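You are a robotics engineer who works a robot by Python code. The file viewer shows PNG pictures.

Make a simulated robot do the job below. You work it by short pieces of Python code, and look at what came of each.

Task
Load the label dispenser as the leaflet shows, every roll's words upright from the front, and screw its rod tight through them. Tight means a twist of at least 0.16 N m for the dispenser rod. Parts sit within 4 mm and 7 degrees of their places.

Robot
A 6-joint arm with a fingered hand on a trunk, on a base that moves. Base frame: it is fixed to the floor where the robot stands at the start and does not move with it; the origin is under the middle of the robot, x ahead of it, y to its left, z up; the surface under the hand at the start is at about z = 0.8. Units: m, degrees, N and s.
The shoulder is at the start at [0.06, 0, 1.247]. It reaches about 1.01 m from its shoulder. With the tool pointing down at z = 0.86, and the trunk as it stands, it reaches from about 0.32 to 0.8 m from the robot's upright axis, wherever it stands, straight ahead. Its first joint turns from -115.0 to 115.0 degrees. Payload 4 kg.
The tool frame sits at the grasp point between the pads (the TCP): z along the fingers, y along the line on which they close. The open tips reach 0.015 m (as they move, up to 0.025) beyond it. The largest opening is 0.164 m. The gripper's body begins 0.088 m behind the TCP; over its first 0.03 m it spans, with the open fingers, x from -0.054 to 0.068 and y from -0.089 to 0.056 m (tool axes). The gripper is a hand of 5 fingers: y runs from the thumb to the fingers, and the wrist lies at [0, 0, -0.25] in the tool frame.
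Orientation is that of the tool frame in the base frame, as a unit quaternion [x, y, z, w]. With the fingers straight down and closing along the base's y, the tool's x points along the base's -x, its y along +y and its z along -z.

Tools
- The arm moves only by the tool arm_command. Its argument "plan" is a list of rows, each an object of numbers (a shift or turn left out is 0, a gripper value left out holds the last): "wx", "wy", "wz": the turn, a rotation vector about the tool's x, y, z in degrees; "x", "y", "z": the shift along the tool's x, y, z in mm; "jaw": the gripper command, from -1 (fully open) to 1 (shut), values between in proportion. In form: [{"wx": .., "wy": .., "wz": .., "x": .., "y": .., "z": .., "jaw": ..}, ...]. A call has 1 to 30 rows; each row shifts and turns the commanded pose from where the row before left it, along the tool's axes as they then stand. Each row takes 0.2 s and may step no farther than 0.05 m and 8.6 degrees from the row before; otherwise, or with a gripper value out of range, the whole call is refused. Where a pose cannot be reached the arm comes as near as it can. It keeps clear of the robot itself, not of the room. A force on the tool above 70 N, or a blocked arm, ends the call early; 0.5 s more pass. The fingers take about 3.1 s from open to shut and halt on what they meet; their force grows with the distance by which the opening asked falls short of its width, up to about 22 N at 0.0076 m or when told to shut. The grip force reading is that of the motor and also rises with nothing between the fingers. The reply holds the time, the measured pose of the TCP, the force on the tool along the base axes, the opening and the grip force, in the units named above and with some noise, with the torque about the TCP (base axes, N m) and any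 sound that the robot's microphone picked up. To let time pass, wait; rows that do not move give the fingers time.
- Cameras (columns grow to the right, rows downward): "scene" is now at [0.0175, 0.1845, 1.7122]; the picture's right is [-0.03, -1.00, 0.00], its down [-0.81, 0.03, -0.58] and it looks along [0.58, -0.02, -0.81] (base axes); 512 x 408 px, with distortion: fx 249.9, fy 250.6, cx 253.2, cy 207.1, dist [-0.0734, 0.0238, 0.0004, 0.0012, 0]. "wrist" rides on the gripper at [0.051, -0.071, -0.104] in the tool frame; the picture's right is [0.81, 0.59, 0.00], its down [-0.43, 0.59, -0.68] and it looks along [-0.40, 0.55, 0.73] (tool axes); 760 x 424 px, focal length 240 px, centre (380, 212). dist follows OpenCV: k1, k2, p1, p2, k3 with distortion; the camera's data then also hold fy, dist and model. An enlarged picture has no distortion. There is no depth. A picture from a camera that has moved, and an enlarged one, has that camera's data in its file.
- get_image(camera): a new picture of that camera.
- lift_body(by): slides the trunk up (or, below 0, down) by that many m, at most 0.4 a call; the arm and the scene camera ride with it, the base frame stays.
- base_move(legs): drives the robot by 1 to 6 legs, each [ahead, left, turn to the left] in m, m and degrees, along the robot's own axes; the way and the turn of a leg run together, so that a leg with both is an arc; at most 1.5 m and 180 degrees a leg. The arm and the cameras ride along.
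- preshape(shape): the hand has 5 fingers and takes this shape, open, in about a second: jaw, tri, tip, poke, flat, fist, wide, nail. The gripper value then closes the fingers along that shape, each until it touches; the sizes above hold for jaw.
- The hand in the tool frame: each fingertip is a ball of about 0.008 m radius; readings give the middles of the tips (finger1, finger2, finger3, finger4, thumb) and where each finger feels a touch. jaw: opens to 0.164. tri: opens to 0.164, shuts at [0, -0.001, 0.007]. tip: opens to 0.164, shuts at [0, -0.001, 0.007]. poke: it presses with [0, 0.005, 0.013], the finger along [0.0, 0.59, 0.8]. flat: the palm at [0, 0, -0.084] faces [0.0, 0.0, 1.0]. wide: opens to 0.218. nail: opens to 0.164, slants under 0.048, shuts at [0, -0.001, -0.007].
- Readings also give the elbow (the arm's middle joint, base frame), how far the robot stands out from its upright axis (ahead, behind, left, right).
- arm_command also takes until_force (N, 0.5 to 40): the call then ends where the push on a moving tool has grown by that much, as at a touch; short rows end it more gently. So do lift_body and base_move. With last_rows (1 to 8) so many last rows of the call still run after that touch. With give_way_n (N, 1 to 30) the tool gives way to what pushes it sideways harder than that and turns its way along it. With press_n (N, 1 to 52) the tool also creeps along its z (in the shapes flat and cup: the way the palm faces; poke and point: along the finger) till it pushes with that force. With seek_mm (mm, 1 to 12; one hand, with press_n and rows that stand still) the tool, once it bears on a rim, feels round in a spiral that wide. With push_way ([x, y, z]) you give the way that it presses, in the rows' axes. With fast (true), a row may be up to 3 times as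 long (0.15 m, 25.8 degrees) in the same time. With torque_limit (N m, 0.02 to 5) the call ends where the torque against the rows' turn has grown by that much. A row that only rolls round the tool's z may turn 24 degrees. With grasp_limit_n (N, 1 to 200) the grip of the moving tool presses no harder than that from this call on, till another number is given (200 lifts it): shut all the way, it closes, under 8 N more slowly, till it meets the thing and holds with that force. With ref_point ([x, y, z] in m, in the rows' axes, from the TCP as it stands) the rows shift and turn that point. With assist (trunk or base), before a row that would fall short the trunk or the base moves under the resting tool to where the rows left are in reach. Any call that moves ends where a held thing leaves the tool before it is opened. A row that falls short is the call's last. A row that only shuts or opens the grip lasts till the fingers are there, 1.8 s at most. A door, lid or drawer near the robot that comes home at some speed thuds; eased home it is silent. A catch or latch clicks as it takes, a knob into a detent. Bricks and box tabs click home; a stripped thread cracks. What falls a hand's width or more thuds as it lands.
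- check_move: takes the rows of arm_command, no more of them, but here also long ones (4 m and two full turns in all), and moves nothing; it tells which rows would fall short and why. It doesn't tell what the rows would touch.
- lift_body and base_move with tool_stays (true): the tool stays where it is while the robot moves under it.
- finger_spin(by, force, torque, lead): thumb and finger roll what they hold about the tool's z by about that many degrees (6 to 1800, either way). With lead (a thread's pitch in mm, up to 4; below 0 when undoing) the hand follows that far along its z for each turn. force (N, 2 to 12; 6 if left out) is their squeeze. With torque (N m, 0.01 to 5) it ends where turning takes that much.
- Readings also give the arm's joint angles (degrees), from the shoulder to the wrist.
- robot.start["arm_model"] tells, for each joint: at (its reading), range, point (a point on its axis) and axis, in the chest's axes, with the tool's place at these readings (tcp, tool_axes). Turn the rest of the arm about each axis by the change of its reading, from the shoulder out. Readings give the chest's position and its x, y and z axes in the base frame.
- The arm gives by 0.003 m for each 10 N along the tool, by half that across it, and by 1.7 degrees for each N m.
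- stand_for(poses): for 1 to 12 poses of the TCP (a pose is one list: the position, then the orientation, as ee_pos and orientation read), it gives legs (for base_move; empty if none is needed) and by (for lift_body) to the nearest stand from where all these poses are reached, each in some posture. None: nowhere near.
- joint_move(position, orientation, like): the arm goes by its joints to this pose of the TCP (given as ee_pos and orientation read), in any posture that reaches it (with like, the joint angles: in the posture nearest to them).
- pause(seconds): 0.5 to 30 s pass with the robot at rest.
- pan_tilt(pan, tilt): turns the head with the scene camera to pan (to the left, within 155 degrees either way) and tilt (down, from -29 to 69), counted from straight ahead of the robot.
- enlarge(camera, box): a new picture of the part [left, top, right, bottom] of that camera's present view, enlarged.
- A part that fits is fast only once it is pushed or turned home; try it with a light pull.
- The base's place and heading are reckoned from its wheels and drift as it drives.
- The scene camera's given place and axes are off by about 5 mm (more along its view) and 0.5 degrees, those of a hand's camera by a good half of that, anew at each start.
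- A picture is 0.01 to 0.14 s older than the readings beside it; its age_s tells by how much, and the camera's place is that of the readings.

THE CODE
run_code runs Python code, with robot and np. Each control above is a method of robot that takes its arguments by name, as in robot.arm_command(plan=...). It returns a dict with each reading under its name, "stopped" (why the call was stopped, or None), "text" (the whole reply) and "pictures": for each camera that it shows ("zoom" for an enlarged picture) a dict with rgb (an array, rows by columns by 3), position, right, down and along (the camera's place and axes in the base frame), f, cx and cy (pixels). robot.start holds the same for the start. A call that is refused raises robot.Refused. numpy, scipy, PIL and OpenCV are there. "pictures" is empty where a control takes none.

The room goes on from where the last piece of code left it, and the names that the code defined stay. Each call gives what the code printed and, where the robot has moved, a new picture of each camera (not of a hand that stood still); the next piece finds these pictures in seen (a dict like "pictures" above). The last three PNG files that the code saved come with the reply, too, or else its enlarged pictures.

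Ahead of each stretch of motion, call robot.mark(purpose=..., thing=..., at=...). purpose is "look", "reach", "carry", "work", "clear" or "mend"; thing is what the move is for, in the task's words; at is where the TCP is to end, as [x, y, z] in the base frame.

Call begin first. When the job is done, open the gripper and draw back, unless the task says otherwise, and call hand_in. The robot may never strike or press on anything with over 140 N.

Request:
begin()

```text
The code runs in /workdir/runs/start0.
time: 0.0
ee_pos: [0.5188, -0.0088, 1.0814]
orientation: [0.0, 1.0, -0.001, -0.001]
ft_force: [-0.1, -0.2, -1.4]
ft_torque: [-0.05, 0.0, 0.0]
gripper_width: 0.1641
grip_force: 0.1
shape: jaw
fingertips: [[0.0851, -0.028, 0.0074], [0.0529, 0.0728, 0.0067], [-0.0533, 0.0734, 0.0076], [-0.0849, -0.028, 0.0067], [0.0, -0.0902, 0.0078]]
joint angles: [1.1, 15.7, 0.0, 116.7, 0.0, 47.6, -91.1]
elbow: [0.1923, -0.0046, 1.5795]
trunk travel left (down, up): [-0.775, 0.215]
robot x, y, heading: [-0.0022, 0.0033, -0.1]
stands out: [0.616, 0.308, 0.308, 0.308]
chest position: [0.0012, 0.0011, 1.2473]
chest axes: [[1.0, 0.0, -0.0012], [0.0, 1.0, -0.0008], [0.0012, 0.0008, 1.0]]
head pan, tilt: [-1.8, 54.5]
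at 0 s; pictures: scene, wrist
```

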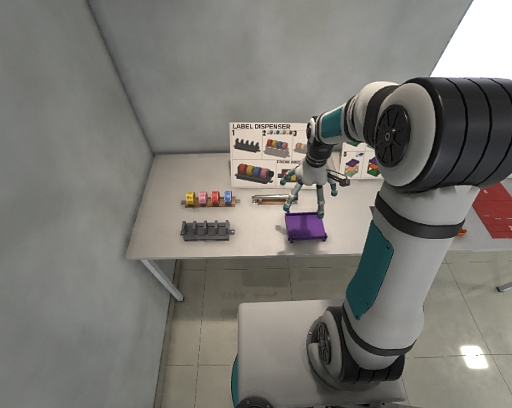

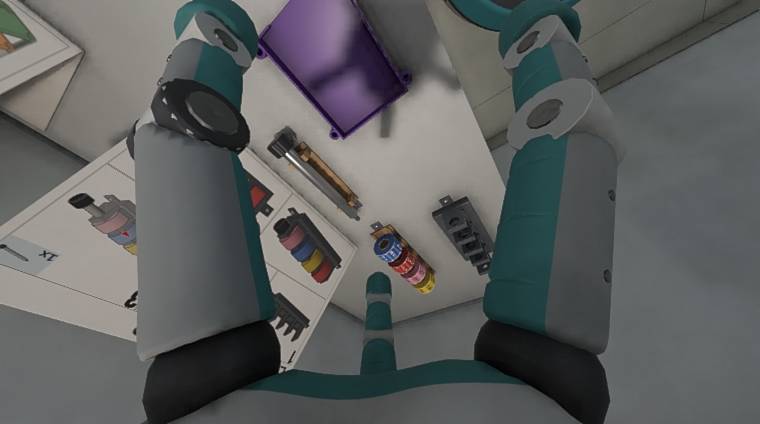

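```python
from PIL import Image
import os
print(robot.start.keys())
print(robot.start['arm_model'])
for k,v in robot.start['pictures'].items():
    print(k,{a:b for a,b in v.items() if a!='rgb'})
def save(p,name,scale=1):
    im=Image.fromarray(p['rgb'] if isinstance(p,dict) else p)
    if scale!=1: im=im.resize((int(im.width*scale),int(im.height*scale)),Image.LANCZOS)
    im.save(name)
r=robot.enlarge(camera='scene',box=[225,115,325,195]); z1=r['pictures']['zoom']; print({a:b for a,b in z1.items() if a!='rgb'}, z1['rgb'].shape)
save(z1,'a.png')
r=robot.enlarge(camera='scene',box=[170,180,250,250]); z2=r['pictures']['zoom'];save(z2,'b.png')
r=robot.enlarge(camera='scene',box=[240,180,340,250]); z3=r['pictures']['zoom'];save(z3,'c.png')
```

```text
dict_keys(['stopped', 'text', 'time', 'ee_pos', 'orientation', 'ft_force', 'ft_torque', 'gripper_width', 'grip_force', 'shape', 'fingertips', 'joint angles', 'elbow', 'trunk travel left (down, up)', 'robot x, y, heading', 'stands out', 'chest position', 'chest axes', 'head pan, tilt', 'pictures', 'arm_model'])
{'at': [1.15, 15.72, 0.0, 116.7, -0.01, 47.57, -91.14], 'range': [[-112.0, 112.0], [-18.0, 155.0], [0.0, 0.0], [2.0, 147.0], [-164.0, 164.0], [-81.0, 81.0], [-172.0, 172.0]], 'point': [[0.0586, -0.0009, -0.0996], [0.0585, -0.001, 0.0004], [0.087, -0.0017, 0.1023], [0.1911, -0.004, 0.3296], [0.313, -0.0063, 0.2712], [0.516, -0.0103, 0.086], [0.5161, -0.0102, 0.016]], 'axis': [[0.0012, 0.0008, -1.0], [0.02, 0.9998, 0.0008], [0.0, 0.0, 0.0], [0.02, 0.9998, 0.0008], [0.7388, -0.0142, -0.6737], [0.02, 0.9998, 0.0008], [0.0013, 0.0007, -1.0]], 'slides': [False, False, False, False, False, False, False], 'tcp': [0.5164, -0.0101, -0.164], 'tool_axes': [[-1.0, 0.0, -0.0013], [0.0, 1.0, 0.0007], [0.0013, 0.0007, -1.0]]}
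scene {'position': array([0.0175, 0.1845, 1.7122]), 'right': array([-3.210e-02, -9.995e-01,  9.000e-04]), 'down': array([-0.8139,  0.0256, -0.5804]), 'along': array([ 0.5801, -0.0193, -0.8143]), 'f': 249.9, 'cx': 253.2, 'cy': 207.1, 'fy': 250.6, 'dist': array([-0.0734,  0.0238,  0.0004,  0.0012,  0.    ]), 'model': 'radial', 'age_s': 0.097}
wrist {'position': array([ 0.4682, -0.0788,  1.185 ]), 'right': array([-0.8088,  0.5881,  0.0019]), 'down': array([0.4348, 0.5959, 0.6752]), 'along': array([ 0.3959,  0.5469, -0.7376]), 'f': 239.5, 'cx': 380.0, 'cy': 212.0, 'age_s': 0.109}
{'position': array([0.0175, 0.1845, 1.7122]), 'right': array([-3.210e-02, -9.995e-01,  9.000e-04]), 'down': array([-0.8139,  0.0256, -0.5804]), 'along': array([ 0.5801, -0.0193, -0.8143]), 'f': 1262.3, 'cx': 144.0, 'cy': 470.7, 'age_s': 0.097} (410, 512, 3)
at 0 s; pictures: a.png, b.png, c.png
```

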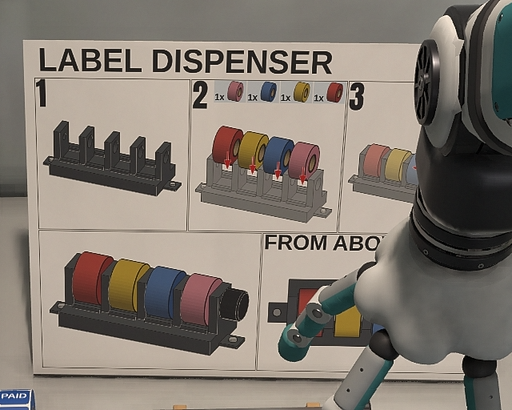

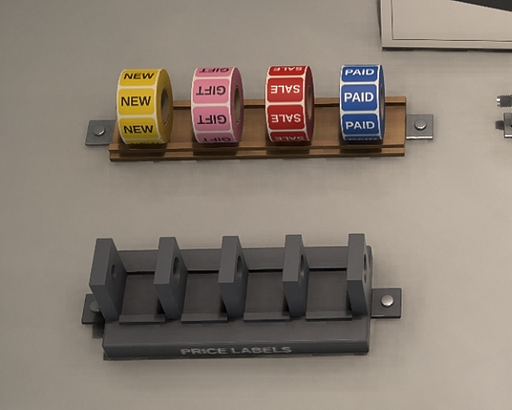

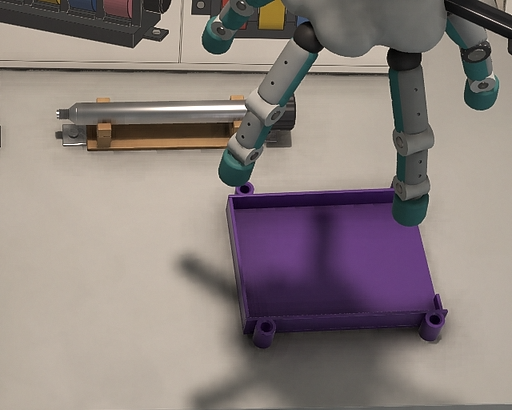

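```python
r=robot.enlarge(camera='wrist',box=[0,130,260,370]); w1=r['pictures']['zoom']; save(np.rot90(w1['rgb'],2).copy(),'a.png',1.5)
r=robot.enlarge(camera='wrist',box=[250,110,390,240]); w2=r['pictures']['zoom']; save(w2,'b.png',1.5)
r=robot.enlarge(camera='wrist',box=[360,180,510,310]); w3=r['pictures']['zoom']; save(w3,'c.png',1.5)
print(w1['rgb'].shape,w2['rgb'].shape,w3['rgb'].shape)
```

```text
(424, 760, 3) (424, 760, 3) (424, 760, 3)
at 0 s; pictures: a.png, b.png, c.png
```

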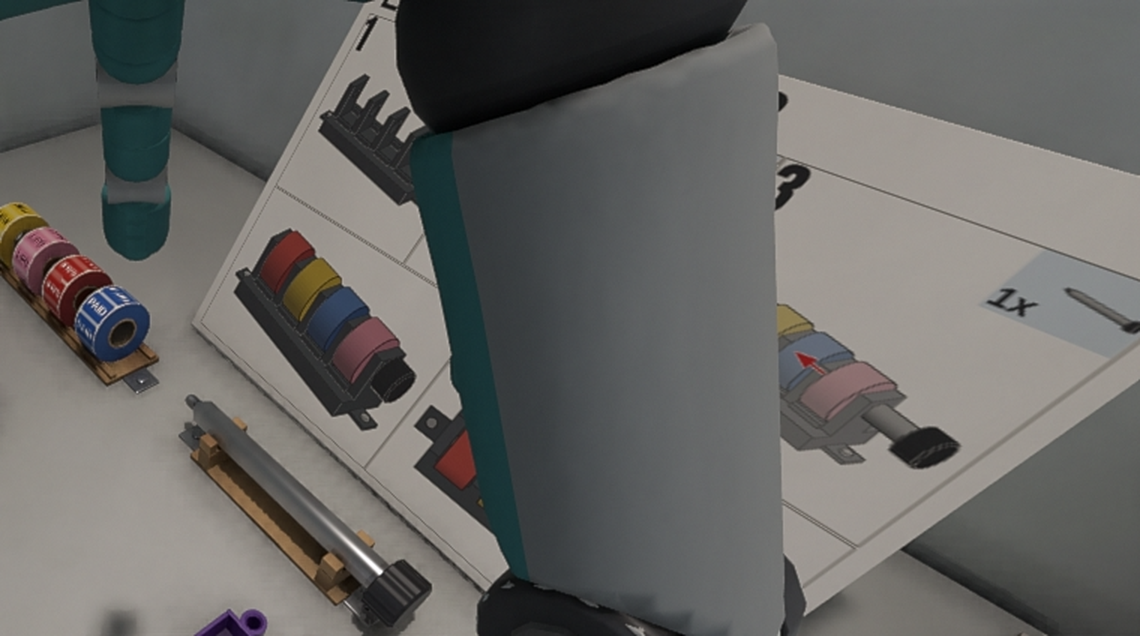

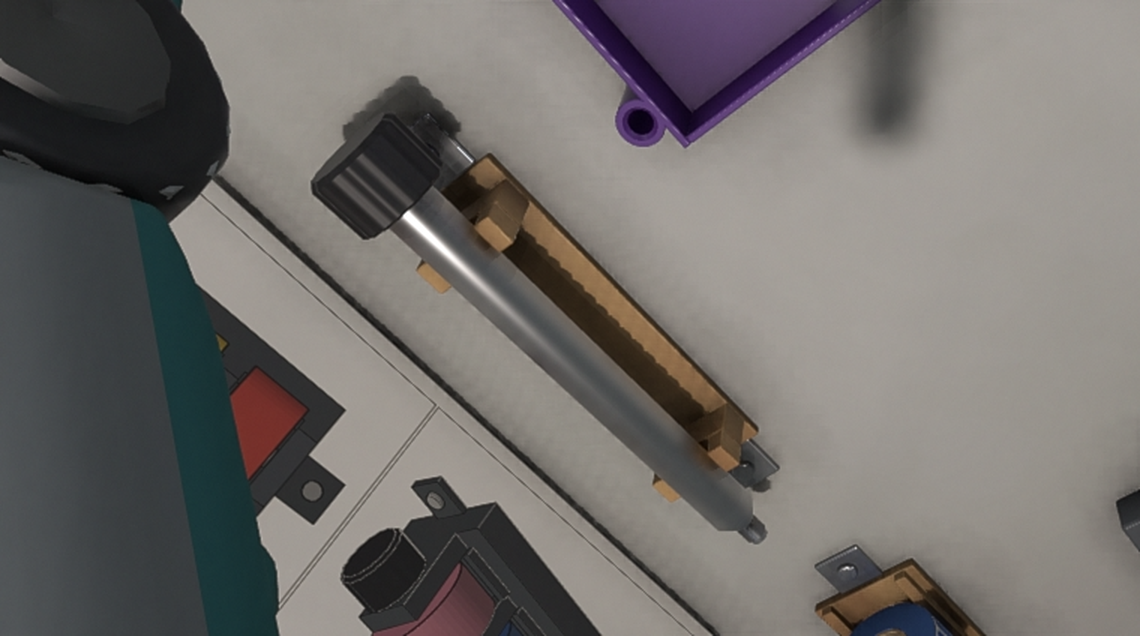

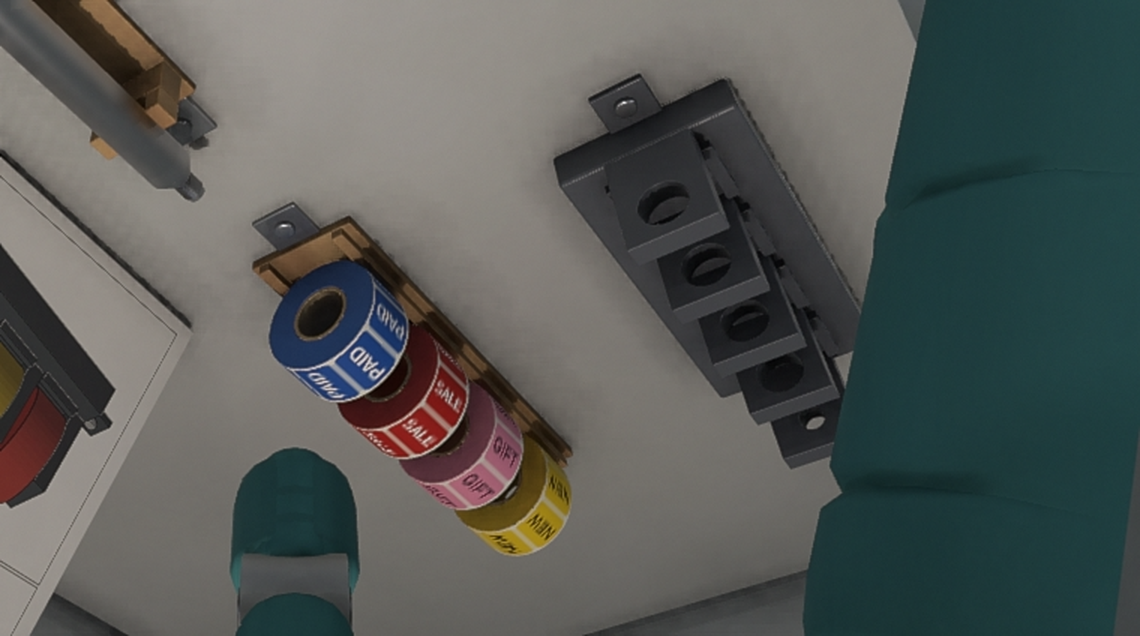

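```python
r=robot.enlarge(camera='scene',box=[175,185,245,213]); s1=r['pictures']['zoom']; save(s1,'a.png',2.5)
r=robot.enlarge(camera='scene',box=[175,213,245,248]); s2=r['pictures']['zoom']; save(s2,'b.png',2.5)
r=robot.enlarge(camera='scene',box=[245,185,305,213]); s3=r['pictures']['zoom']; save(s3,'c.png',2.5)
for s in (s1,s2,s3): print({a:b for a,b in s.items() if a!='rgb'})
```

```text
{'position': array([0.0175, 0.1845, 1.7122]), 'right': array([-3.210e-02, -9.995e-01,  9.000e-04]), 'down': array([-0.8139,  0.0256, -0.5804]), 'along': array([ 0.5801, -0.0193, -0.8143]), 'f': 1809.8, 'cx': 571.0, 'cy': 263.8, 'age_s': 0.097}
{'position': array([0.0175, 0.1845, 1.7122]), 'right': array([-3.210e-02, -9.995e-01,  9.000e-04]), 'down': array([-0.8139,  0.0256, -0.5804]), 'along': array([ 0.5801, -0.0193, -0.8143]), 'f': 1805.4, 'cx': 570.9, 'cy': 34.9, 'age_s': 0.097}
{'position': array([0.0175, 0.1845, 1.7122]), 'right': array([-3.210e-02, -9.995e-01,  9.000e-04]), 'down': array([-0.8139,  0.0256, -0.5804]), 'along': array([ 0.5801, -0.0193, -0.8143]), 'f': 2124.8, 'cx': 70.0, 'cy': 273.3, 'age_s': 0.097}
at 0 s; pictures: a.png, b.png, c.png
```

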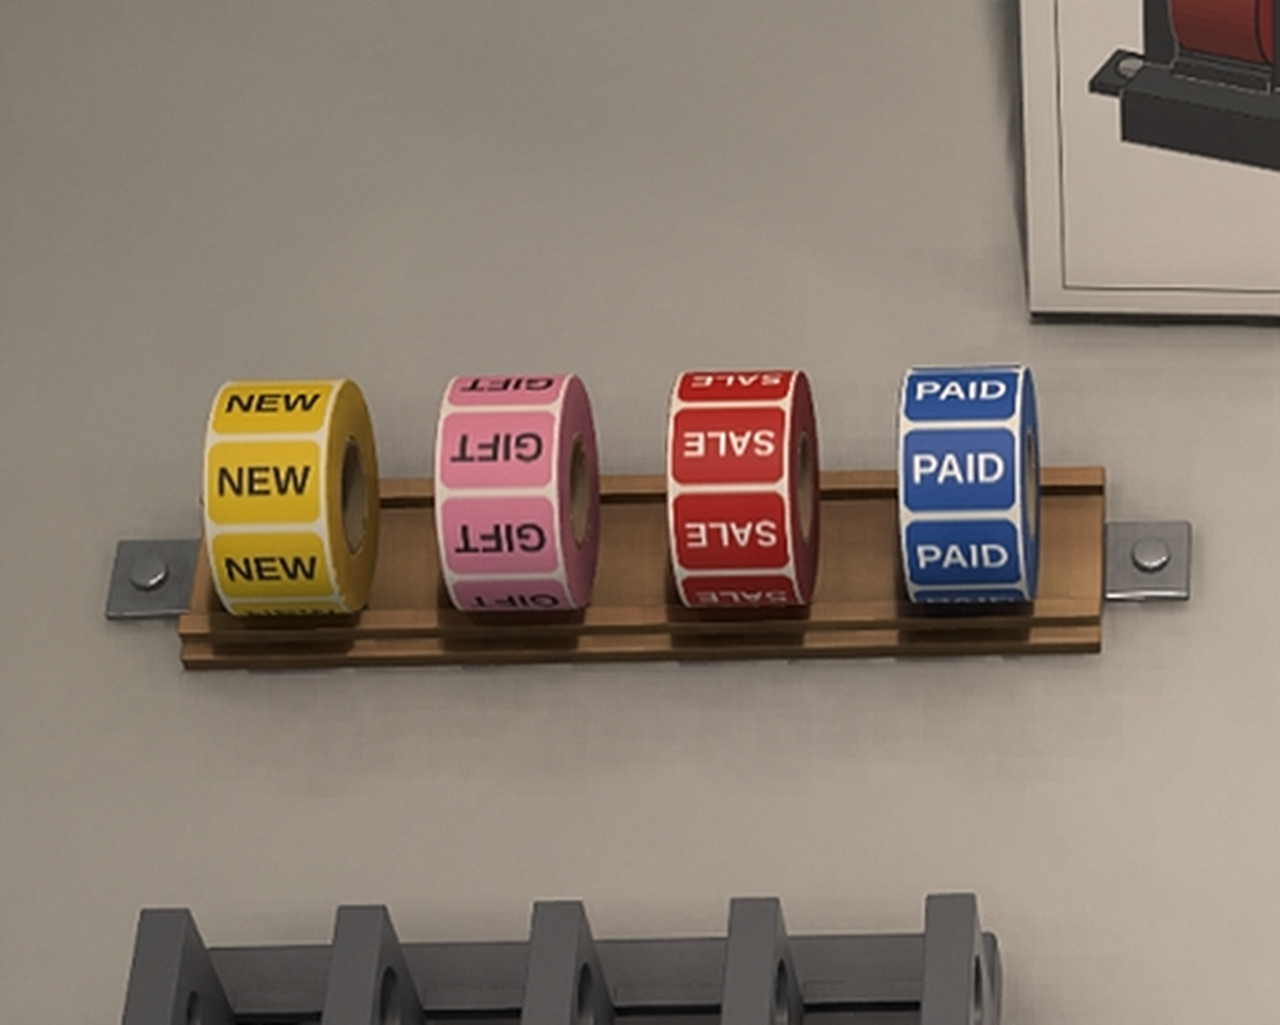

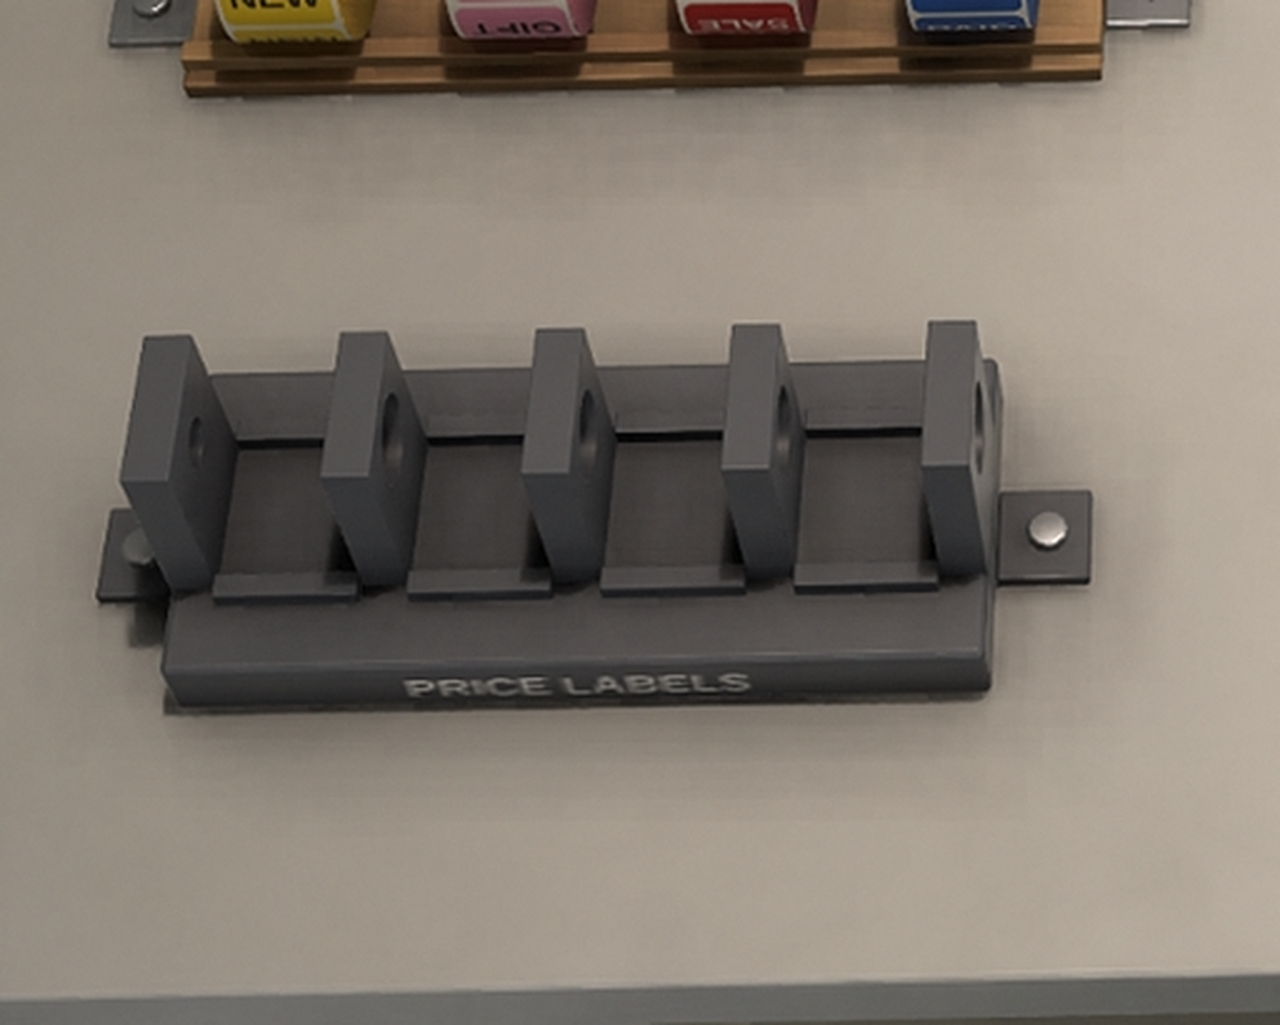

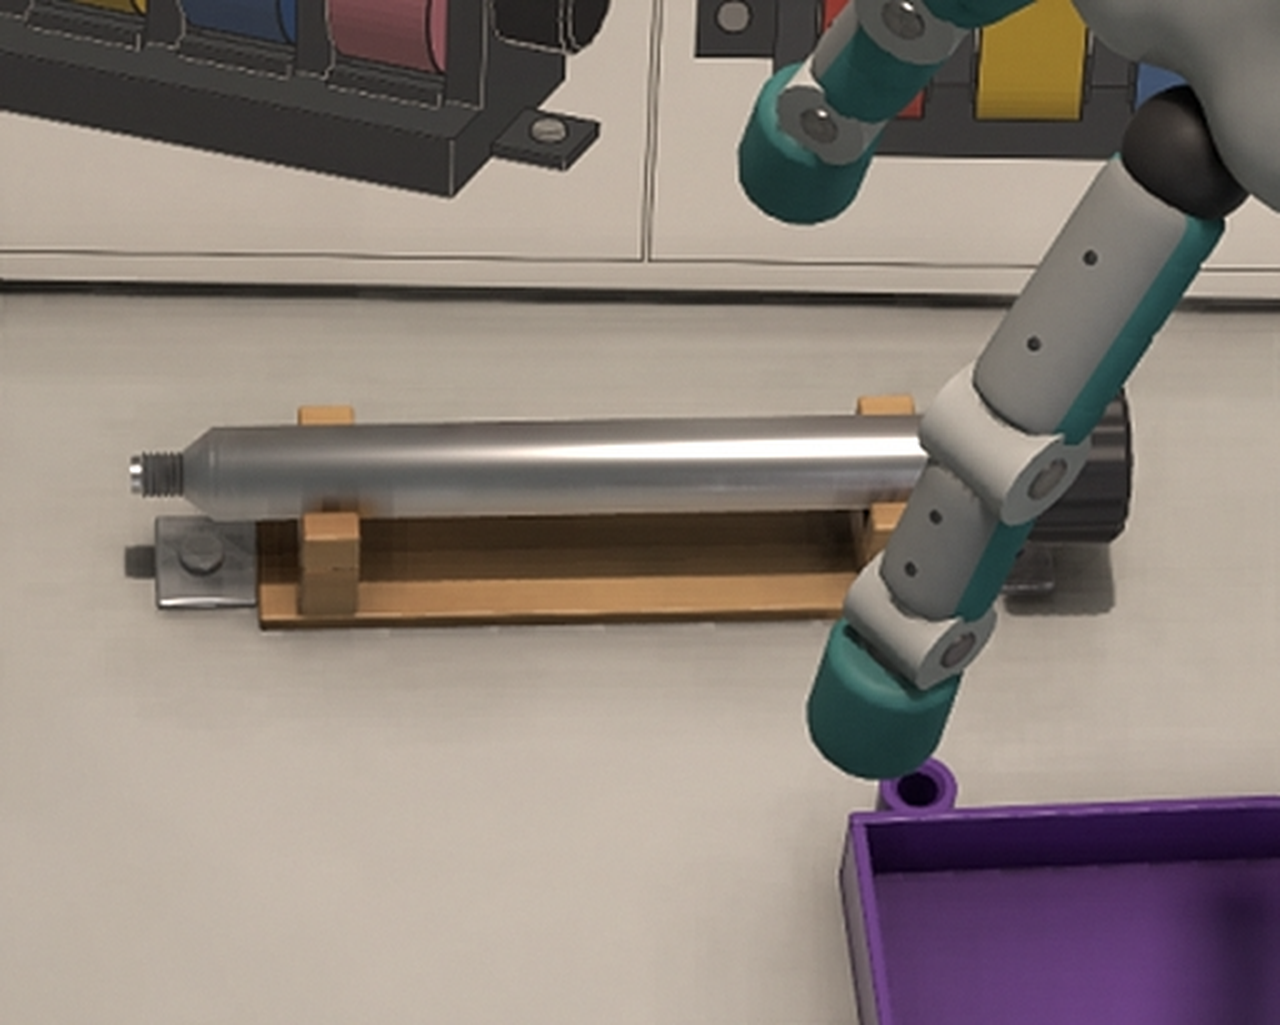

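```python
from scipy.spatial.transform import Rotation as Rot
from scipy.optimize import least_squares
np.set_printoptions(precision=4,suppress=True,linewidth=160)
def ray(p,u,v,scale=1):
    u=(u+0.5)/scale-0.5; v=(v+0.5)/scale-0.5
    x=(u-p['cx'])/p['f']; y=(v-p['cy'])/p.get('fy',p['f'])
    if 'dist' in p:
        import cv2
        K=np.array([[p['f'],0,p['cx']],[0,p.get('fy',p['f']),p['cy']],[0,0,1]])
        x,y=cv2.undistortPoints(np.array([[[u,v]]],float),K,np.array(p['dist']))[0,0]
    d=np.array(p['along'])+x*np.array(p['right'])+y*np.array(p['down'])
    return np.array(p['position']),d/np.linalg.norm(d)
def onz(p,u,v,z,scale=1):
    o,d=ray(p,u,v,scale); return o+d*(z-o[2])/d[2]
def tri(*rays):
    A=np.zeros((3,3));b=np.zeros(3)
    for o,d in rays:
        M=np.eye(3)-np.outer(d,d);A+=M;b+=M@o
    X=np.linalg.solve(A,b)
    return X,np.array([np.linalg.norm(np.cross(X-o,d)) for o,d in rays])*1000
def proj(p,X,scale=1):
    X=np.atleast_2d(X)-np.array(p['position'])
    z=X@np.array(p['along']);x=X@np.array(p['right'])/z;y=X@np.array(p['down'])/z
    if 'dist' in p:
        k1,k2,p1,p2,k3=p['dist'];r2=x*x+y*y;k=1+k1*r2+k2*r2**2+k3*r2**3
        x,y=x*k+2*p1*x*y+p2*(r2+2*x*x),y*k+p1*(r2+2*y*y)+2*p2*x*y
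    return (np.c_[x*p['f']+p['cx'],y*p.get('fy',p['f'])+p['cy']]+0.5)*scale-0.5
print('disp bolt R',tri(ray(s2,1047,529,2.5),ray(w3,625,106,1.5)))
print('tray bolt R',tri(ray(s1,1151,553,2.5),ray(w3,285,229,1.5)))
print('disp tab corner near R',tri(ray(s2,1090,580,2.5),ray(w3,639,76,1.5)))
print('disp tab corner far R',tri(ray(s2,1091,491,2.5),ray(w3,589,99,1.5)))
print('wall5 top near right',tri(ray(s2,972,463,2.5),ray(w3,724,214,1.5)))
print('wall5 top far right',tri(ray(s2,976,321,2.5),ray(w3,630,251,1.5)))
print('wall5 top near left',tri(ray(s2,923,465,2.5),ray(w3,729,233,1.5)))
print('wall5 top far left',tri(ray(s2,929,322,2.5),ray(w3,638,267,1.5)))
print('wall1 top far left',tri(ray(s2,145,337,2.5),ray(w3,791,468,1.5)))
print('hole5',tri(ray(s2,980,428,2.5),ray(w3,663,204,1.5)))
print('blue hole',tri(ray(s1,1033,483,2.5),ray(w3,320,313,1.5)))
print('rod tip',tri(ray(s3,131,473,2.5),ray(w2,760,536,1.5)))
print('rod bolt L',tri(ray(s3,200,551,2.5),ray(w2,746,468,1.5)))
print('purple post',tri(ray(s3,917,789,2.5),ray(w2,640,121,1.5)))
```

```text
disp bolt R (array([0.5418, 0.2554, 0.8085]), array([2.0278, 2.0278]))
tray bolt R (array([0.7004, 0.2316, 0.8075]), array([2.67, 2.67]))
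disp tab corner near R (array([0.5302, 0.2458, 0.8059]), array([2.5971, 2.5971]))
disp tab corner far R (array([0.553 , 0.2455, 0.8058]), array([1.8724, 1.8724]))
wall5 top near right (array([0.5213, 0.2669, 0.8742]), array([2.5235, 2.5235]))
wall5 top far right (array([0.5591, 0.2671, 0.8721]), array([2.6446, 2.6446]))
wall5 top near left (array([0.5229, 0.2779, 0.8733]), array([3.6385, 3.6385]))
wall5 top far left (array([0.5602, 0.2776, 0.8715]), array([3.2051, 3.2051]))
wall1 top far left (array([0.5617, 0.4499, 0.8725]), array([3.6924, 3.6924]))
hole5 (array([0.5413, 0.2672, 0.8563]), array([2.8845, 2.8845]))
blue hole (array([0.7   , 0.2589, 0.8387]), array([3.2736, 3.2736]))
rod tip (array([0.701 , 0.1716, 0.8336]), array([2.5712, 2.5712]))
rod bolt L (array([0.6998, 0.157 , 0.806 ]), array([1.6457, 1.6457]))
purple post (array([0.6244, 0.0135, 0.8183]), array([1.0703, 1.0703]))
at 0 s; pictures: none, as the robot has not moved
```

```python
S0=robot.start['pictures']['scene']; W0=robot.start['pictures']['wrist']
print('leaflet bottom left',onz(s1,1032,320,0.80,2.5), tri(ray(s1,1032,318,2.5),ray(w3,192,330,1.5)))
print('leaflet bottom mid',onz(s3,0,290,0.80,2.5),onz(s3,1270,308,0.80,2.5))
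print('table edge',onz(s2,0,1000,0.80,2.5),onz(s2,1270,975,0.80,2.5))
print('table corners',onz(S0,126,257,0.8),onz(S0,155,154,0.8))
print('wall floor',onz(S0,172,300,0),onz(S0,156,400,0))
print('purple',[onz(z3,u,v,0.82) for u,v in [(228,196),(246,333),(441,296),(245,188),(264,326),(434,319)]])
# rolls: top silhouettes
for n,(ul,ur,vt,vb) in dict(yellow=(203,329,379,615),pink=(435,560,373,610),red=(668,792,370,606),blue=(898,1023,365,602)).items():
    vm=(vt+vb)/2
    c=onz(s1,(ul+ur)/2,vm,0.8387+0.022,2.5)
    o,d1=ray(s1,(ul+ur)/2,vt,2.5);o,d2=ray(s1,(ul+ur)/2,vb,2.5)
    a1=np.arctan2(d1[0],-d1[2]);a2=np.arctan2(d2[0],-d2[2])
    D=np.hypot(0.70-o[0],0.8387-o[2])
    print(n,c,'width',np.linalg.norm(onz(s1,ul,vm,0.861,2.5)-onz(s1,ur,vm,0.861,2.5)),'dia',2*D*np.sin((a1-a2)/2))
for i,(a,b,c,d) in enumerate([((145,337),(191,335),(121,482),(167,480)),((341,333),(387,332),(322,477),(369,476)),((537,329),(584,328),(523,473),(570,472)),((732,325),(779,324),(722,469),(770,468)),((929,322),(976,321),(923,465),(972,463))]):
    print(i+1,[onz(s2,*q,0.8725,2.5)[:2] for q in (a,b,c,d)])
print('rod',[onz(s3,*q,0.8336,2.5) for q in [(131,473),(184,473),(215,428),(215,519),(900,415),(900,507),(1128,465)]])
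print('rest',[onz(s3,*q,0.8336,2.5) for q in [(300,410),(352,410),(305,525),(358,525),(858,400),(912,400)]])
print('knob',[onz(w2,*q,0.8336,1.5) for q in [(760,536),(425,205),(350,150)]])
```

```text
leaflet bottom left [0.7798 0.263  0.8   ] (array([0.7801, 0.2626, 0.8069]), array([4.1284, 4.1284]))
leaflet bottom mid [0.7762 0.1985 0.8   ] [ 0.7622 -0.0834  0.8   ]
table edge [0.4343 0.4802 0.8   ] [0.4314 0.2049 0.8   ]
table corners [0.4392 0.6796 0.8   ] [1.0334 0.6795 0.8   ]
wall floor [0.4875 0.7166 0.    ] [-0.0654  0.7309  0.    ]
purple [array([0.6156, 0.028 , 0.82  ]), array([0.4851, 0.0275, 0.82  ]), array([ 0.5134, -0.133 ,  0.82  ]), array([0.6233, 0.0126, 0.82  ]), array([0.4909, 0.0126, 0.82  ]), array([ 0.4928, -0.1232,  0.82  ])]
yellow [0.6803 0.4383 0.8607] width 0.029861811615307564 dia 0.057405325537210575
pink [0.6802 0.3836 0.8607] width 0.02965461114423431 dia 0.05770554418759845
red [0.6795 0.3285 0.8607] width 0.02943747480955858 dia 0.05752161135908291
blue [0.6792 0.2738 0.8607] width 0.029699944956945556 dia 0.057823326097996855
1 [array([0.5574, 0.4486]), array([0.5576, 0.4385]), array([0.5206, 0.4488]), array([0.5207, 0.439 ])]
2 [array([0.5571, 0.4056]), array([0.557 , 0.3956]), array([0.5204, 0.4058]), array([0.5204, 0.3957])]
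3 [array([0.5568, 0.3627]), array([0.5567, 0.3523]), array([0.5201, 0.3626]), array([0.52  , 0.3525])]
4 [array([0.5565, 0.3198]), array([0.5564, 0.3095]), array([0.5197, 0.3199]), array([0.5196, 0.3096])]
5 [array([0.5559, 0.2765]), array([0.5558, 0.2662]), array([0.5194, 0.2766]), array([0.5195, 0.2661])]
rod [array([0.6978, 0.1713, 0.8336]), array([0.6975, 0.1602, 0.8336]), array([0.7092, 0.1533, 0.8336]), array([0.6852, 0.1542, 0.8336]), array([0.7082, 0.0089, 0.8336]), array([0.6839, 0.0116, 0.8336]), array([ 0.6934, -0.0373,  0.8336])]
rest [array([0.7135, 0.1352, 0.8336]), array([0.7132, 0.1243, 0.8336]), array([0.6831, 0.1356, 0.8336]), array([0.6827, 0.1246, 0.8336]), array([0.7125, 0.0173, 0.8336]), array([0.7121, 0.0059, 0.8336])]
knob [array([0.7041, 0.173 , 0.8336]), array([ 0.6964, -0.0103,  0.8336]), array([ 0.7004, -0.0371,  0.8336])]
at 0 s; pictures: none, as the robot has not moved
```

```python
AM=robot.start['arm_model']
AT=np.array(AM['at']);RNG=np.array(AM['range']);PT=np.array(AM['point']);AX=np.array(AM['axis'])
TCP0=np.array(AM['tcp']);R0=np.array(AM['tool_axes']).T
IDX=[0,1,3,4,5,6]
def fk(q,chest=np.array([0.0012,0.0011,1.2473]),Rc=np.eye(3),pts=False):
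    R=np.eye(3);t=np.zeros(3);P=[]
    for i in range(7):
        P.append(chest+Rc@(R@PT[i]+t))
        if i==2: continue
        Ri=Rot.from_rotvec(AX[i]/np.linalg.norm(AX[i])*np.radians(q[i]-AT[i])).as_matrix()
        t=R@(PT[i]-Ri@PT[i])+t;R=R@Ri
    p=chest+Rc@(R@TCP0+t);Rt=Rc@R@R0
    return (p,Rt,np.array(P)) if pts else (p,Rt)
def ik(p,R,q0,chest=np.array([0.0012,0.0011,1.2473]),Rc=np.eye(3)):
    def f(x):
        q=np.zeros(7);q[IDX]=x
        pp,RR=fk(q,chest,Rc)
        return np.r_[(pp-p)*1000,Rot.from_matrix(RR.T@R).as_rotvec()*300]
    x0=np.clip(np.array(q0,float)[IDX],RNG[IDX,0]+0.01,RNG[IDX,1]-0.01)
    s=least_squares(f,x0,bounds=(RNG[IDX,0],RNG[IDX,1]))
    q=np.zeros(7);q[IDX]=s.x
    return q,np.linalg.norm(s.fun)
def Rzy(z,y):
    z=np.array(z,float);z/=np.linalg.norm(z);y=np.array(y,float);y=y-z*(y@z);y/=np.linalg.norm(y)
    return np.c_[np.cross(y,z),y,z]
RA=Rzy([0,0,-1],[1,0,0]);RB=Rzy([0,0,-1],[-1,0,0])
def Rh(t): t=np.radians(t);return Rzy([0,np.cos(t),-np.sin(t)],[0,0,-1])
np.set_printoptions(precision=3)
for b in [(0,0,0),(0.06,0.0,0),(0.08,0.05,0),(0.08,-0.05,0),(0.08,0.0,0.1)]:
    ch=np.array([0.0012,0.0011,1.2473])+b
    print('base',b)
    for n,p,R,q0 in [('yel',[0.70,0.425,0.845],RA,[-30,40,0,80,0,50,30]),('yel up',[0.70,0.425,0.95],RA,[-30,40,0,80,0,50,30]),('redB',[0.70,0.32,0.845],RB,[-30,40,0,80,0,50,-150]),('pinkB',[0.70,0.37,0.93],RB,[-30,40,0,80,0,50,-150]),('slot1',[0.54,0.425,0.86],RA,[-30,40,0,80,0,50,30]),
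        ('rod',[0.70,0.03,0.84],RA,[0,40,0,80,0,50,0]),('spin15',[0.541,0.25,0.856],Rh(15),[0,40,0,110,-90,70,0]),('spin15b',[0.541,0.25,0.856],Rh(15),[0,40,0,110,90,-70,0]),('spin15 early',[0.541,0.18,0.856],Rh(15),[0,40,0,110,-90,70,0])]:
        q,e=ik(np.array(p),R,q0,ch);print('  ',n,q.round(0),round(e,1))
np.set_printoptions(precision=4)
```

```text
base (0, 0, 0)
   yel [-34.  95.   0.  12.  -0.  71.  34.] 17.4
   yel up [-34.  87.   0.  12.  -0.  80.  34.] 6.9
   redB [ -27.   79.    0.   44.   -0.   58. -153.] 0.0
   pinkB [ -30.   75.    0.   37.   -0.   67. -150.] 0.0
   slot1 [-42.  63.   0.  73.   0.  44.  41.] 0.0
   rod [-3. 65.  0. 72. -0. 43.  3.] 0.0
   spin15 [ -51.   66.    0.  127. -164.   81.  -15.] 316.6
   spin15b [-1. 74.  0. 92. 87. 75. 14.] 0.0
   spin15 early [ -48.   64.    0.  132. -164.   81.  -17.] 340.7
base (0.06, 0.0, 0)
   yel [-36.  80.   0.  42.   0.  59.  36.] 0.0
   yel up [-36.  68.   0.  49.   0.  63.  36.] 0.0
   redB [ -29.   68.    0.   65.   -0.   47. -151.] 0.0
   pinkB [ -33.   63.    0.   61.   -0.   56. -147.] 0.0
   slot1 [-45.  58.   0.  85.   0.  38.  45.] 0.0
   rod [-3. 58.  0. 87. -0. 34.  3.] 0.0
   spin15 [ -57.   64.    0.  134. -164.   81.  -14.] 294.9
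   spin15b [ -1.  72.   0. 103.  90.  75.   5.] 0.0
   spin15 early [ -53.   62.    0.  140. -164.   81.  -16.] 320.1
base (0.08, 0.05, 0)
   yel [-34.  70.   0.  61.  -0.  49.  34.] 0.0
   yel up [-34.  58.   0.  67.  -0.  55.  34.] 0.0
   redB [ -26.   62.    0.   77.   -0.   40. -154.] 0.0
   pinkB [ -30.   56.    0.   75.   -0.   49. -150.] 0.0
   slot1 [-43.  52.   0.  96.   0.  32.  43.] 0.0
   rod [ 2. 56.  0. 92. -0. 32. -2.] 0.0
   spin15 [ -56.   61.    0.  140. -164.   81.  -14.] 305.4
   spin15b [  6.  72.   0. 106.  83.  75.   3.] 0.0
   spin15 early [ -53.   60.    0.  146. -164.   81.  -17.] 333.0
base (0.08, -0.05, 0)
   yel [-40.  85.   0.  31.   0.  64.  40.] 0.0
   yel up [-40.  72.   0.  41.   0.  67.  40.] 0.0
   redB [ -33.   69.    0.   62.   -0.   48. -147.] 0.0
   pinkB [ -37.   65.    0.   57.    0.   58. -143.] 0.0
   slot1 [-50.  60.   0.  79.   0.  41.  50.] 0.0
   rod [-8. 57.  0. 91. -0. 33.  8.] 0.0
   spin15 [ -60.   64.    0.  131. -164.   81.  -12.] 271.2
   spin15b [ -8.  72.   0. 106.  97.  75.   3.] 0.0
   spin15 early [ -58.   62.    0.  138. -164.   81.  -14.] 294.5
base (0.08, 0.0, 0.1)
   yel [-37.  92.   0.  34.   0.  55.  37.] 0.0
   yel up [-37.  75.   0.  50.   0.  55.  37.] 0.0
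   redB [ -30.   79.    0.   61.   -0.   40. -150.] 0.0
   pinkB [ -33.   71.    0.   61.   -0.   48. -147.] 0.0
   slot1 [-47.  69.   0.  80.   0.  31.  47.] 0.0
   rod [-3. 70.  0. 84. -0. 27.  3.] 0.0
   spin15 [ -58.   80.    0.  120. -164.   81.  -13.] 289.8
   spin15b [-1. 88.  0. 91. 91. 75.  1.] 0.0
   spin15 early [ -55.   79.    0.  126. -164.   81.  -16.] 316.1
at 0 s; pictures: none, as the robot has not moved
```

```python
robot.mark(purpose='reach',thing='yellow roll',at=[0.70,0.438,0.846])
r=robot.base_move(legs=[[0.08,0,0]]); print(r['text'])
r=robot.preshape(shape='tip'); print(r['text'])
last=r
```

```text
time: 1.6
ee_pos: [0.6001, -0.0082, 1.0808]
orientation: [0.0, 1.0, -0.001, -0.002]
ft_force: [1.0, 0.2, 0.6]
ft_torque: [0.01, 0.01, -0.01]
gripper_width: 0.1641
grip_force: 0.0
shape: jaw
fingertips: [[0.0851, -0.028, 0.0074], [0.0529, 0.0728, 0.0067], [-0.0533, 0.0734, 0.0076], [-0.0849, -0.028, 0.0067], [0.0, -0.0902, 0.0078]]
joint angles: [1.1, 15.9, 0.0, 116.6, -0.1, 47.7, -91.1]
elbow: [0.274, -0.0008, 1.5777]
trunk travel left (down, up): [-0.775, 0.215]
robot x, y, heading: [0.0835, -0.0033, -0.2]
stands out: [0.616, 0.323, 0.308, 0.308]
chest position: [0.0821, 0.0018, 1.2476]
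chest axes: [[1.0, -0.0002, -0.0017], [0.0002, 1.0, -0.0008], [0.0017, 0.0008, 1.0]]
head pan, tilt: [-1.8, 54.4]
time: 2.5
ee_pos: [0.6005, -0.0085, 1.0814]
orientation: [0.0, 1.0, -0.001, -0.001]
ft_force: [-0.5, -0.2, -0.4]
ft_torque: [-0.02, -0.02, 0.01]
gripper_width: 0.1641
grip_force: 0.1
shape: tip
fingertips: [[0.1095, -0.0347, -0.0075], [0.0529, 0.0728, 0.0067], [-0.0533, 0.0734, 0.0076], [-0.1099, -0.0352, -0.0086], [0.0, -0.0902, 0.0078]]
joint angles: [1.1, 15.7, 0.0, 116.6, -0.1, 47.7, -91.1]
elbow: [0.2702, -0.0028, 1.5751]
trunk travel left (down, up): [-0.775, 0.215]
robot x, y, heading: [0.0835, -0.0033, -0.2]
stands out: [0.641, 0.323, 0.308, 0.308]
chest position: [0.0817, 0.0006, 1.2464]
chest axes: [[1.0, -0.0002, -0.0012], [0.0002, 1.0, -0.0008], [0.0012, 0.0008, 1.0]]
head pan, tilt: [-1.8, 54.5]
at 2 s; pictures: scene, wrist
```

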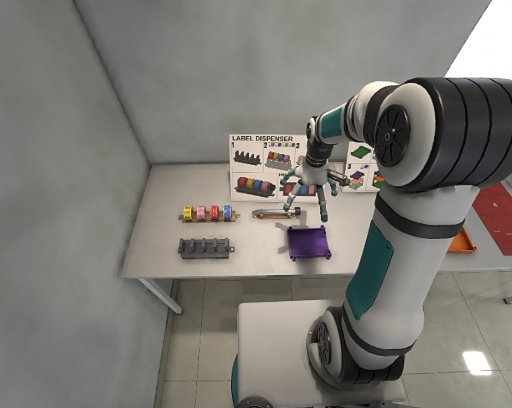

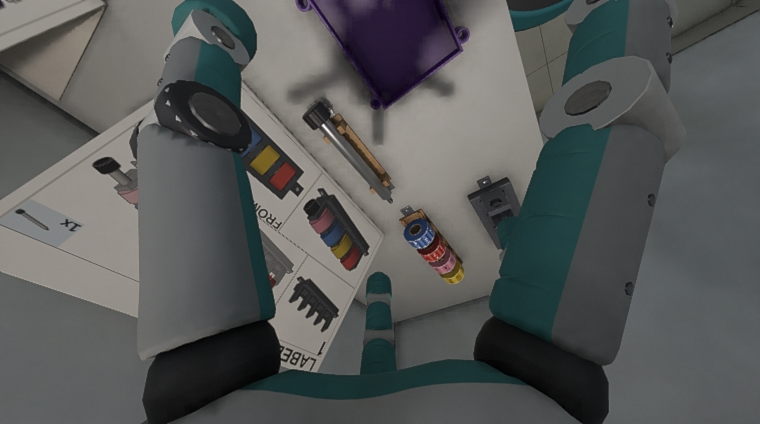

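```python
from scipy.interpolate import CubicSpline, PchipInterpolator
PICS=[]
def keep(tag,r=None):
    p=robot.get_image(camera='wrist'); w=p['pictures']['wrist']; w['tag']=tag; w['ee']=np.array(p['ee_pos']); w['q']=np.array(p['orientation']); PICS.append(w); return w
def pose(r): return np.array(r['ee_pos']),Rot.from_quat(r['orientation']).as_matrix()
def jw(w): return float(np.clip(1-2*w/0.164,-1,1))
def rows_from(poses,jaws=None):
    rows=[]
    for i in range(1,len(poses)):
        p0,R0_=poses[i-1];p1,R1=poses[i]
        d=R0_.T@(p1-p0)*1000;w=np.degrees(Rot.from_matrix(R0_.T@R1).as_rotvec())
        row=dict(x=float(d[0]),y=float(d[1]),z=float(d[2]),wx=float(w[0]),wy=float(w[1]),wz=float(w[2]))
        if jaws is not None and jaws[i] is not None: row['jaw']=float(jaws[i])
        rows.append(row)
    return rows
def path(p0,Ra,way,Rb=None,rv=None,step=0.04,dstep=8.0,rot_span=(0,1),jaw=None,nmin=2,ease=True):
    """smooth path through way points; rv = base-frame rotation vector (deg) over rot_span"""
    P=np.array([p0]+[np.array(w,float) for w in way])
    s=np.r_[0,np.cumsum(np.maximum(np.linalg.norm(np.diff(P,axis=0),axis=1),1e-5))];s/=s[-1]
    f=PchipInterpolator(s,P)
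    if rv is None: rv=np.degrees(Rot.from_matrix((Ra if Rb is None else Rb)@Ra.T).as_rotvec())
    rv=np.radians(np.array(rv,float))
    for n in range(nmin,200):
        t=np.linspace(0,1,n+1)
        if ease and n>3:
            v=np.minimum(1,np.minimum(np.arange(1,n+1),np.arange(n,0,-1))/2.2);t=np.r_[0,np.cumsum(v)];t/=t[-1]
        a=np.clip((t-rot_span[0])/(rot_span[1]-rot_span[0]),0,1)
        pp=f(t)
        if np.linalg.norm(np.diff(pp,axis=0),axis=1).max()<=step and np.degrees(np.linalg.norm(rv))*np.diff(a).max()<=dstep: break
    poses=[(pp[i],Rot.from_rotvec(rv*a[i]).as_matrix()@Ra) for i in range(n+1)]
    return poses
def show(r,keys=('time','stopped','ee_pos','orientation','ft_force','ft_torque','gripper_width','grip_force','fingertips','joint angles')):
    if r['stopped']: print('STOPPED',r['stopped'])
    skip=('elbow','trunk travel','robot x','stands out','chest','head pan','shape')
    print('\n'.join(l for l in r['text'].split('\n') if not l.startswith(skip)))
def run(poses,jaws=None,quiet=False,**kw):
    global last,CMD
    rows=rows_from(poses,jaws)
    for i in range(0,len(rows),30):
        last=robot.arm_command(plan=rows[i:i+30],**kw)
        if last['stopped']: break
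    CMD=pose(last) if last['stopped'] else poses[-1]
    if not quiet: show(last)
    return last
CMD=pose(last)
for n,b in (('a',[175,198,245,228]),('b',[172,232,242,264]),('c',[245,198,310,228])):
    globals()['t_'+n]=robot.enlarge(camera='scene',box=b)['pictures']['zoom']
u_a=robot.enlarge(camera='wrist',box=[380,170,520,290])['pictures']['zoom']
u_b=robot.enlarge(camera='wrist',box=[290,90,420,215])['pictures']['zoom']
ps=path(*CMD,[[0.665,0.31,1.01]],RA)
print(len(ps)); print(robot.check_move(plan=rows_from(ps))['text'])
robot.mark(purpose='reach',thing='yellow roll',at=[0.70,0.438,0.862])
run(ps,[None]+[jw(0.095)]*(len(ps)-1))
keep('way1');
```

```text
14
every row is in reach
fingertips at the last pose, as now bent (base frame): [[0.628, 0.418, 1.019], [0.736, 0.362, 1.004], [0.736, 0.256, 1.004], [0.628, 0.2, 1.018], [0.573, 0.309, 1.004]]
time: 5.7
ee_pos: [0.6646, 0.3107, 1.0103]
orientation: [0.707, 0.707, -0.002, 0.001]
ft_force: [0.2, -0.7, -0.1]
ft_torque: [-0.01, 0.01, 0.0]
gripper_width: 0.0942
grip_force: 0.1
fingertips: [[0.1113, -0.0363, -0.0099], [0.0326, 0.0449, 0.0077], [-0.0326, 0.0451, 0.0069], [-0.1131, -0.0378, -0.011], [0.0002, -0.0555, 0.0072]]
joint angles: [-30.7, 42.1, 0.0, 86.3, -0.1, 51.7, 30.7]
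joints allow a turn about the tool's z of: [140.0, -200.0]
Traceback (most recent call last):
  File "code8", line 55, in <module>
    keep('way1');
    ~~~~^^^^^^^^
  File "code8", line 5, in keep
    p=robot.get_image(camera='wrist'); w=p['pictures']['wrist']; w['tag']=tag; w['ee']=np.array(p['ee_pos']); w['q']=np.array(p['orientation']); PICS.append(w); return w
                                                                                                ~^^^^^^^^^^
KeyError: 'ee_pos'
at 6 s; pictures: scene, wrist, 016_zoom.png, 017_zoom.png, 018_zoom.png
```

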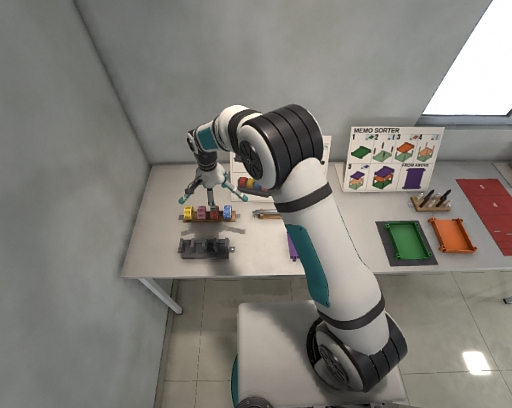

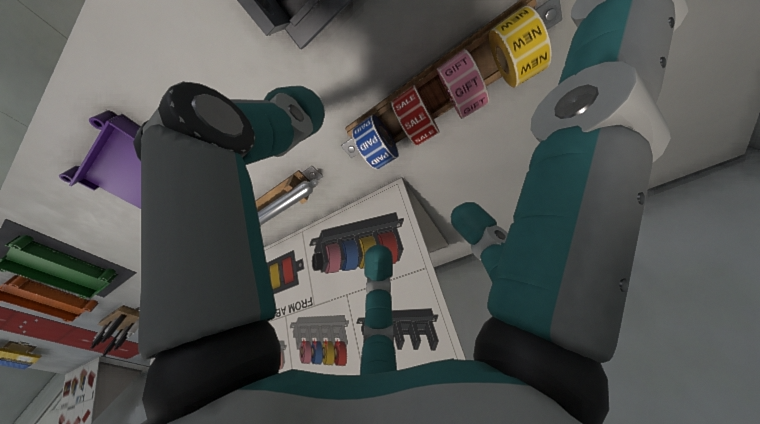

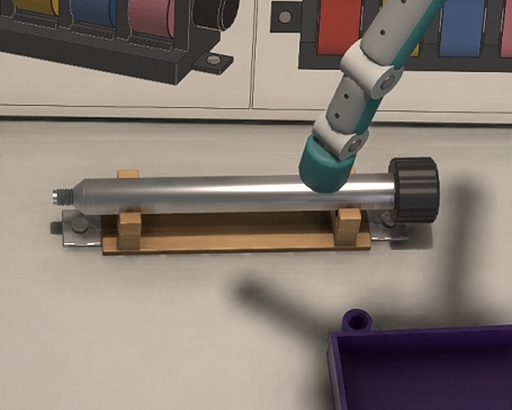

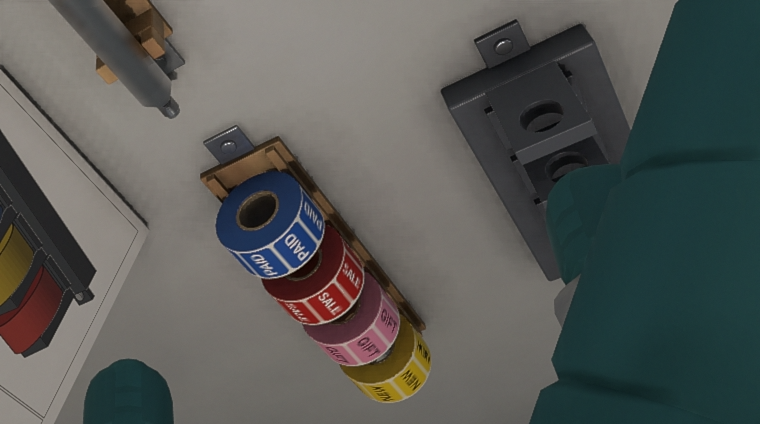

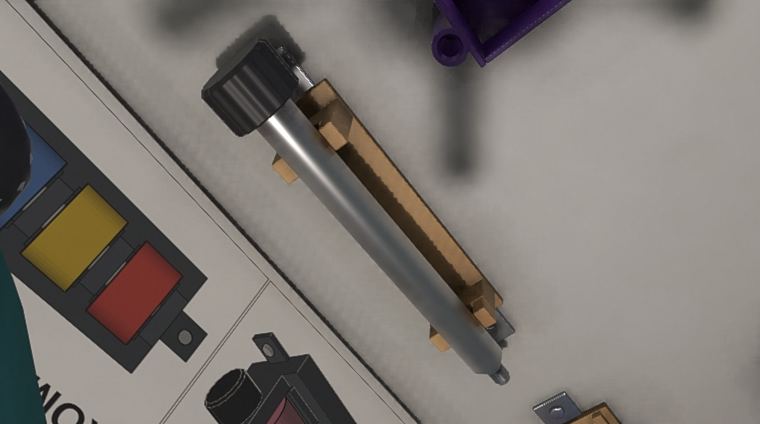

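```python
def zoom(cam,box):
    w=robot.enlarge(camera=cam,box=box)['pictures']['zoom']; w['ee'],w['R']=pose(last); w['cam']=cam; return w
v_a=zoom('wrist',[335,70,475,180]); save(v_a,'a.png',2)
v_b=zoom('wrist',[430,0,580,120]); save(v_b,'b.png',2)
v_s=zoom('scene',[170,150,260,262]); save(v_s,'c.png',2.5)
v_c=zoom('wrist',[230,0,370,60])
v_d=zoom('wrist',[250,150,370,235])
```

```text
at 6 s; pictures: a.png, b.png, c.png
```

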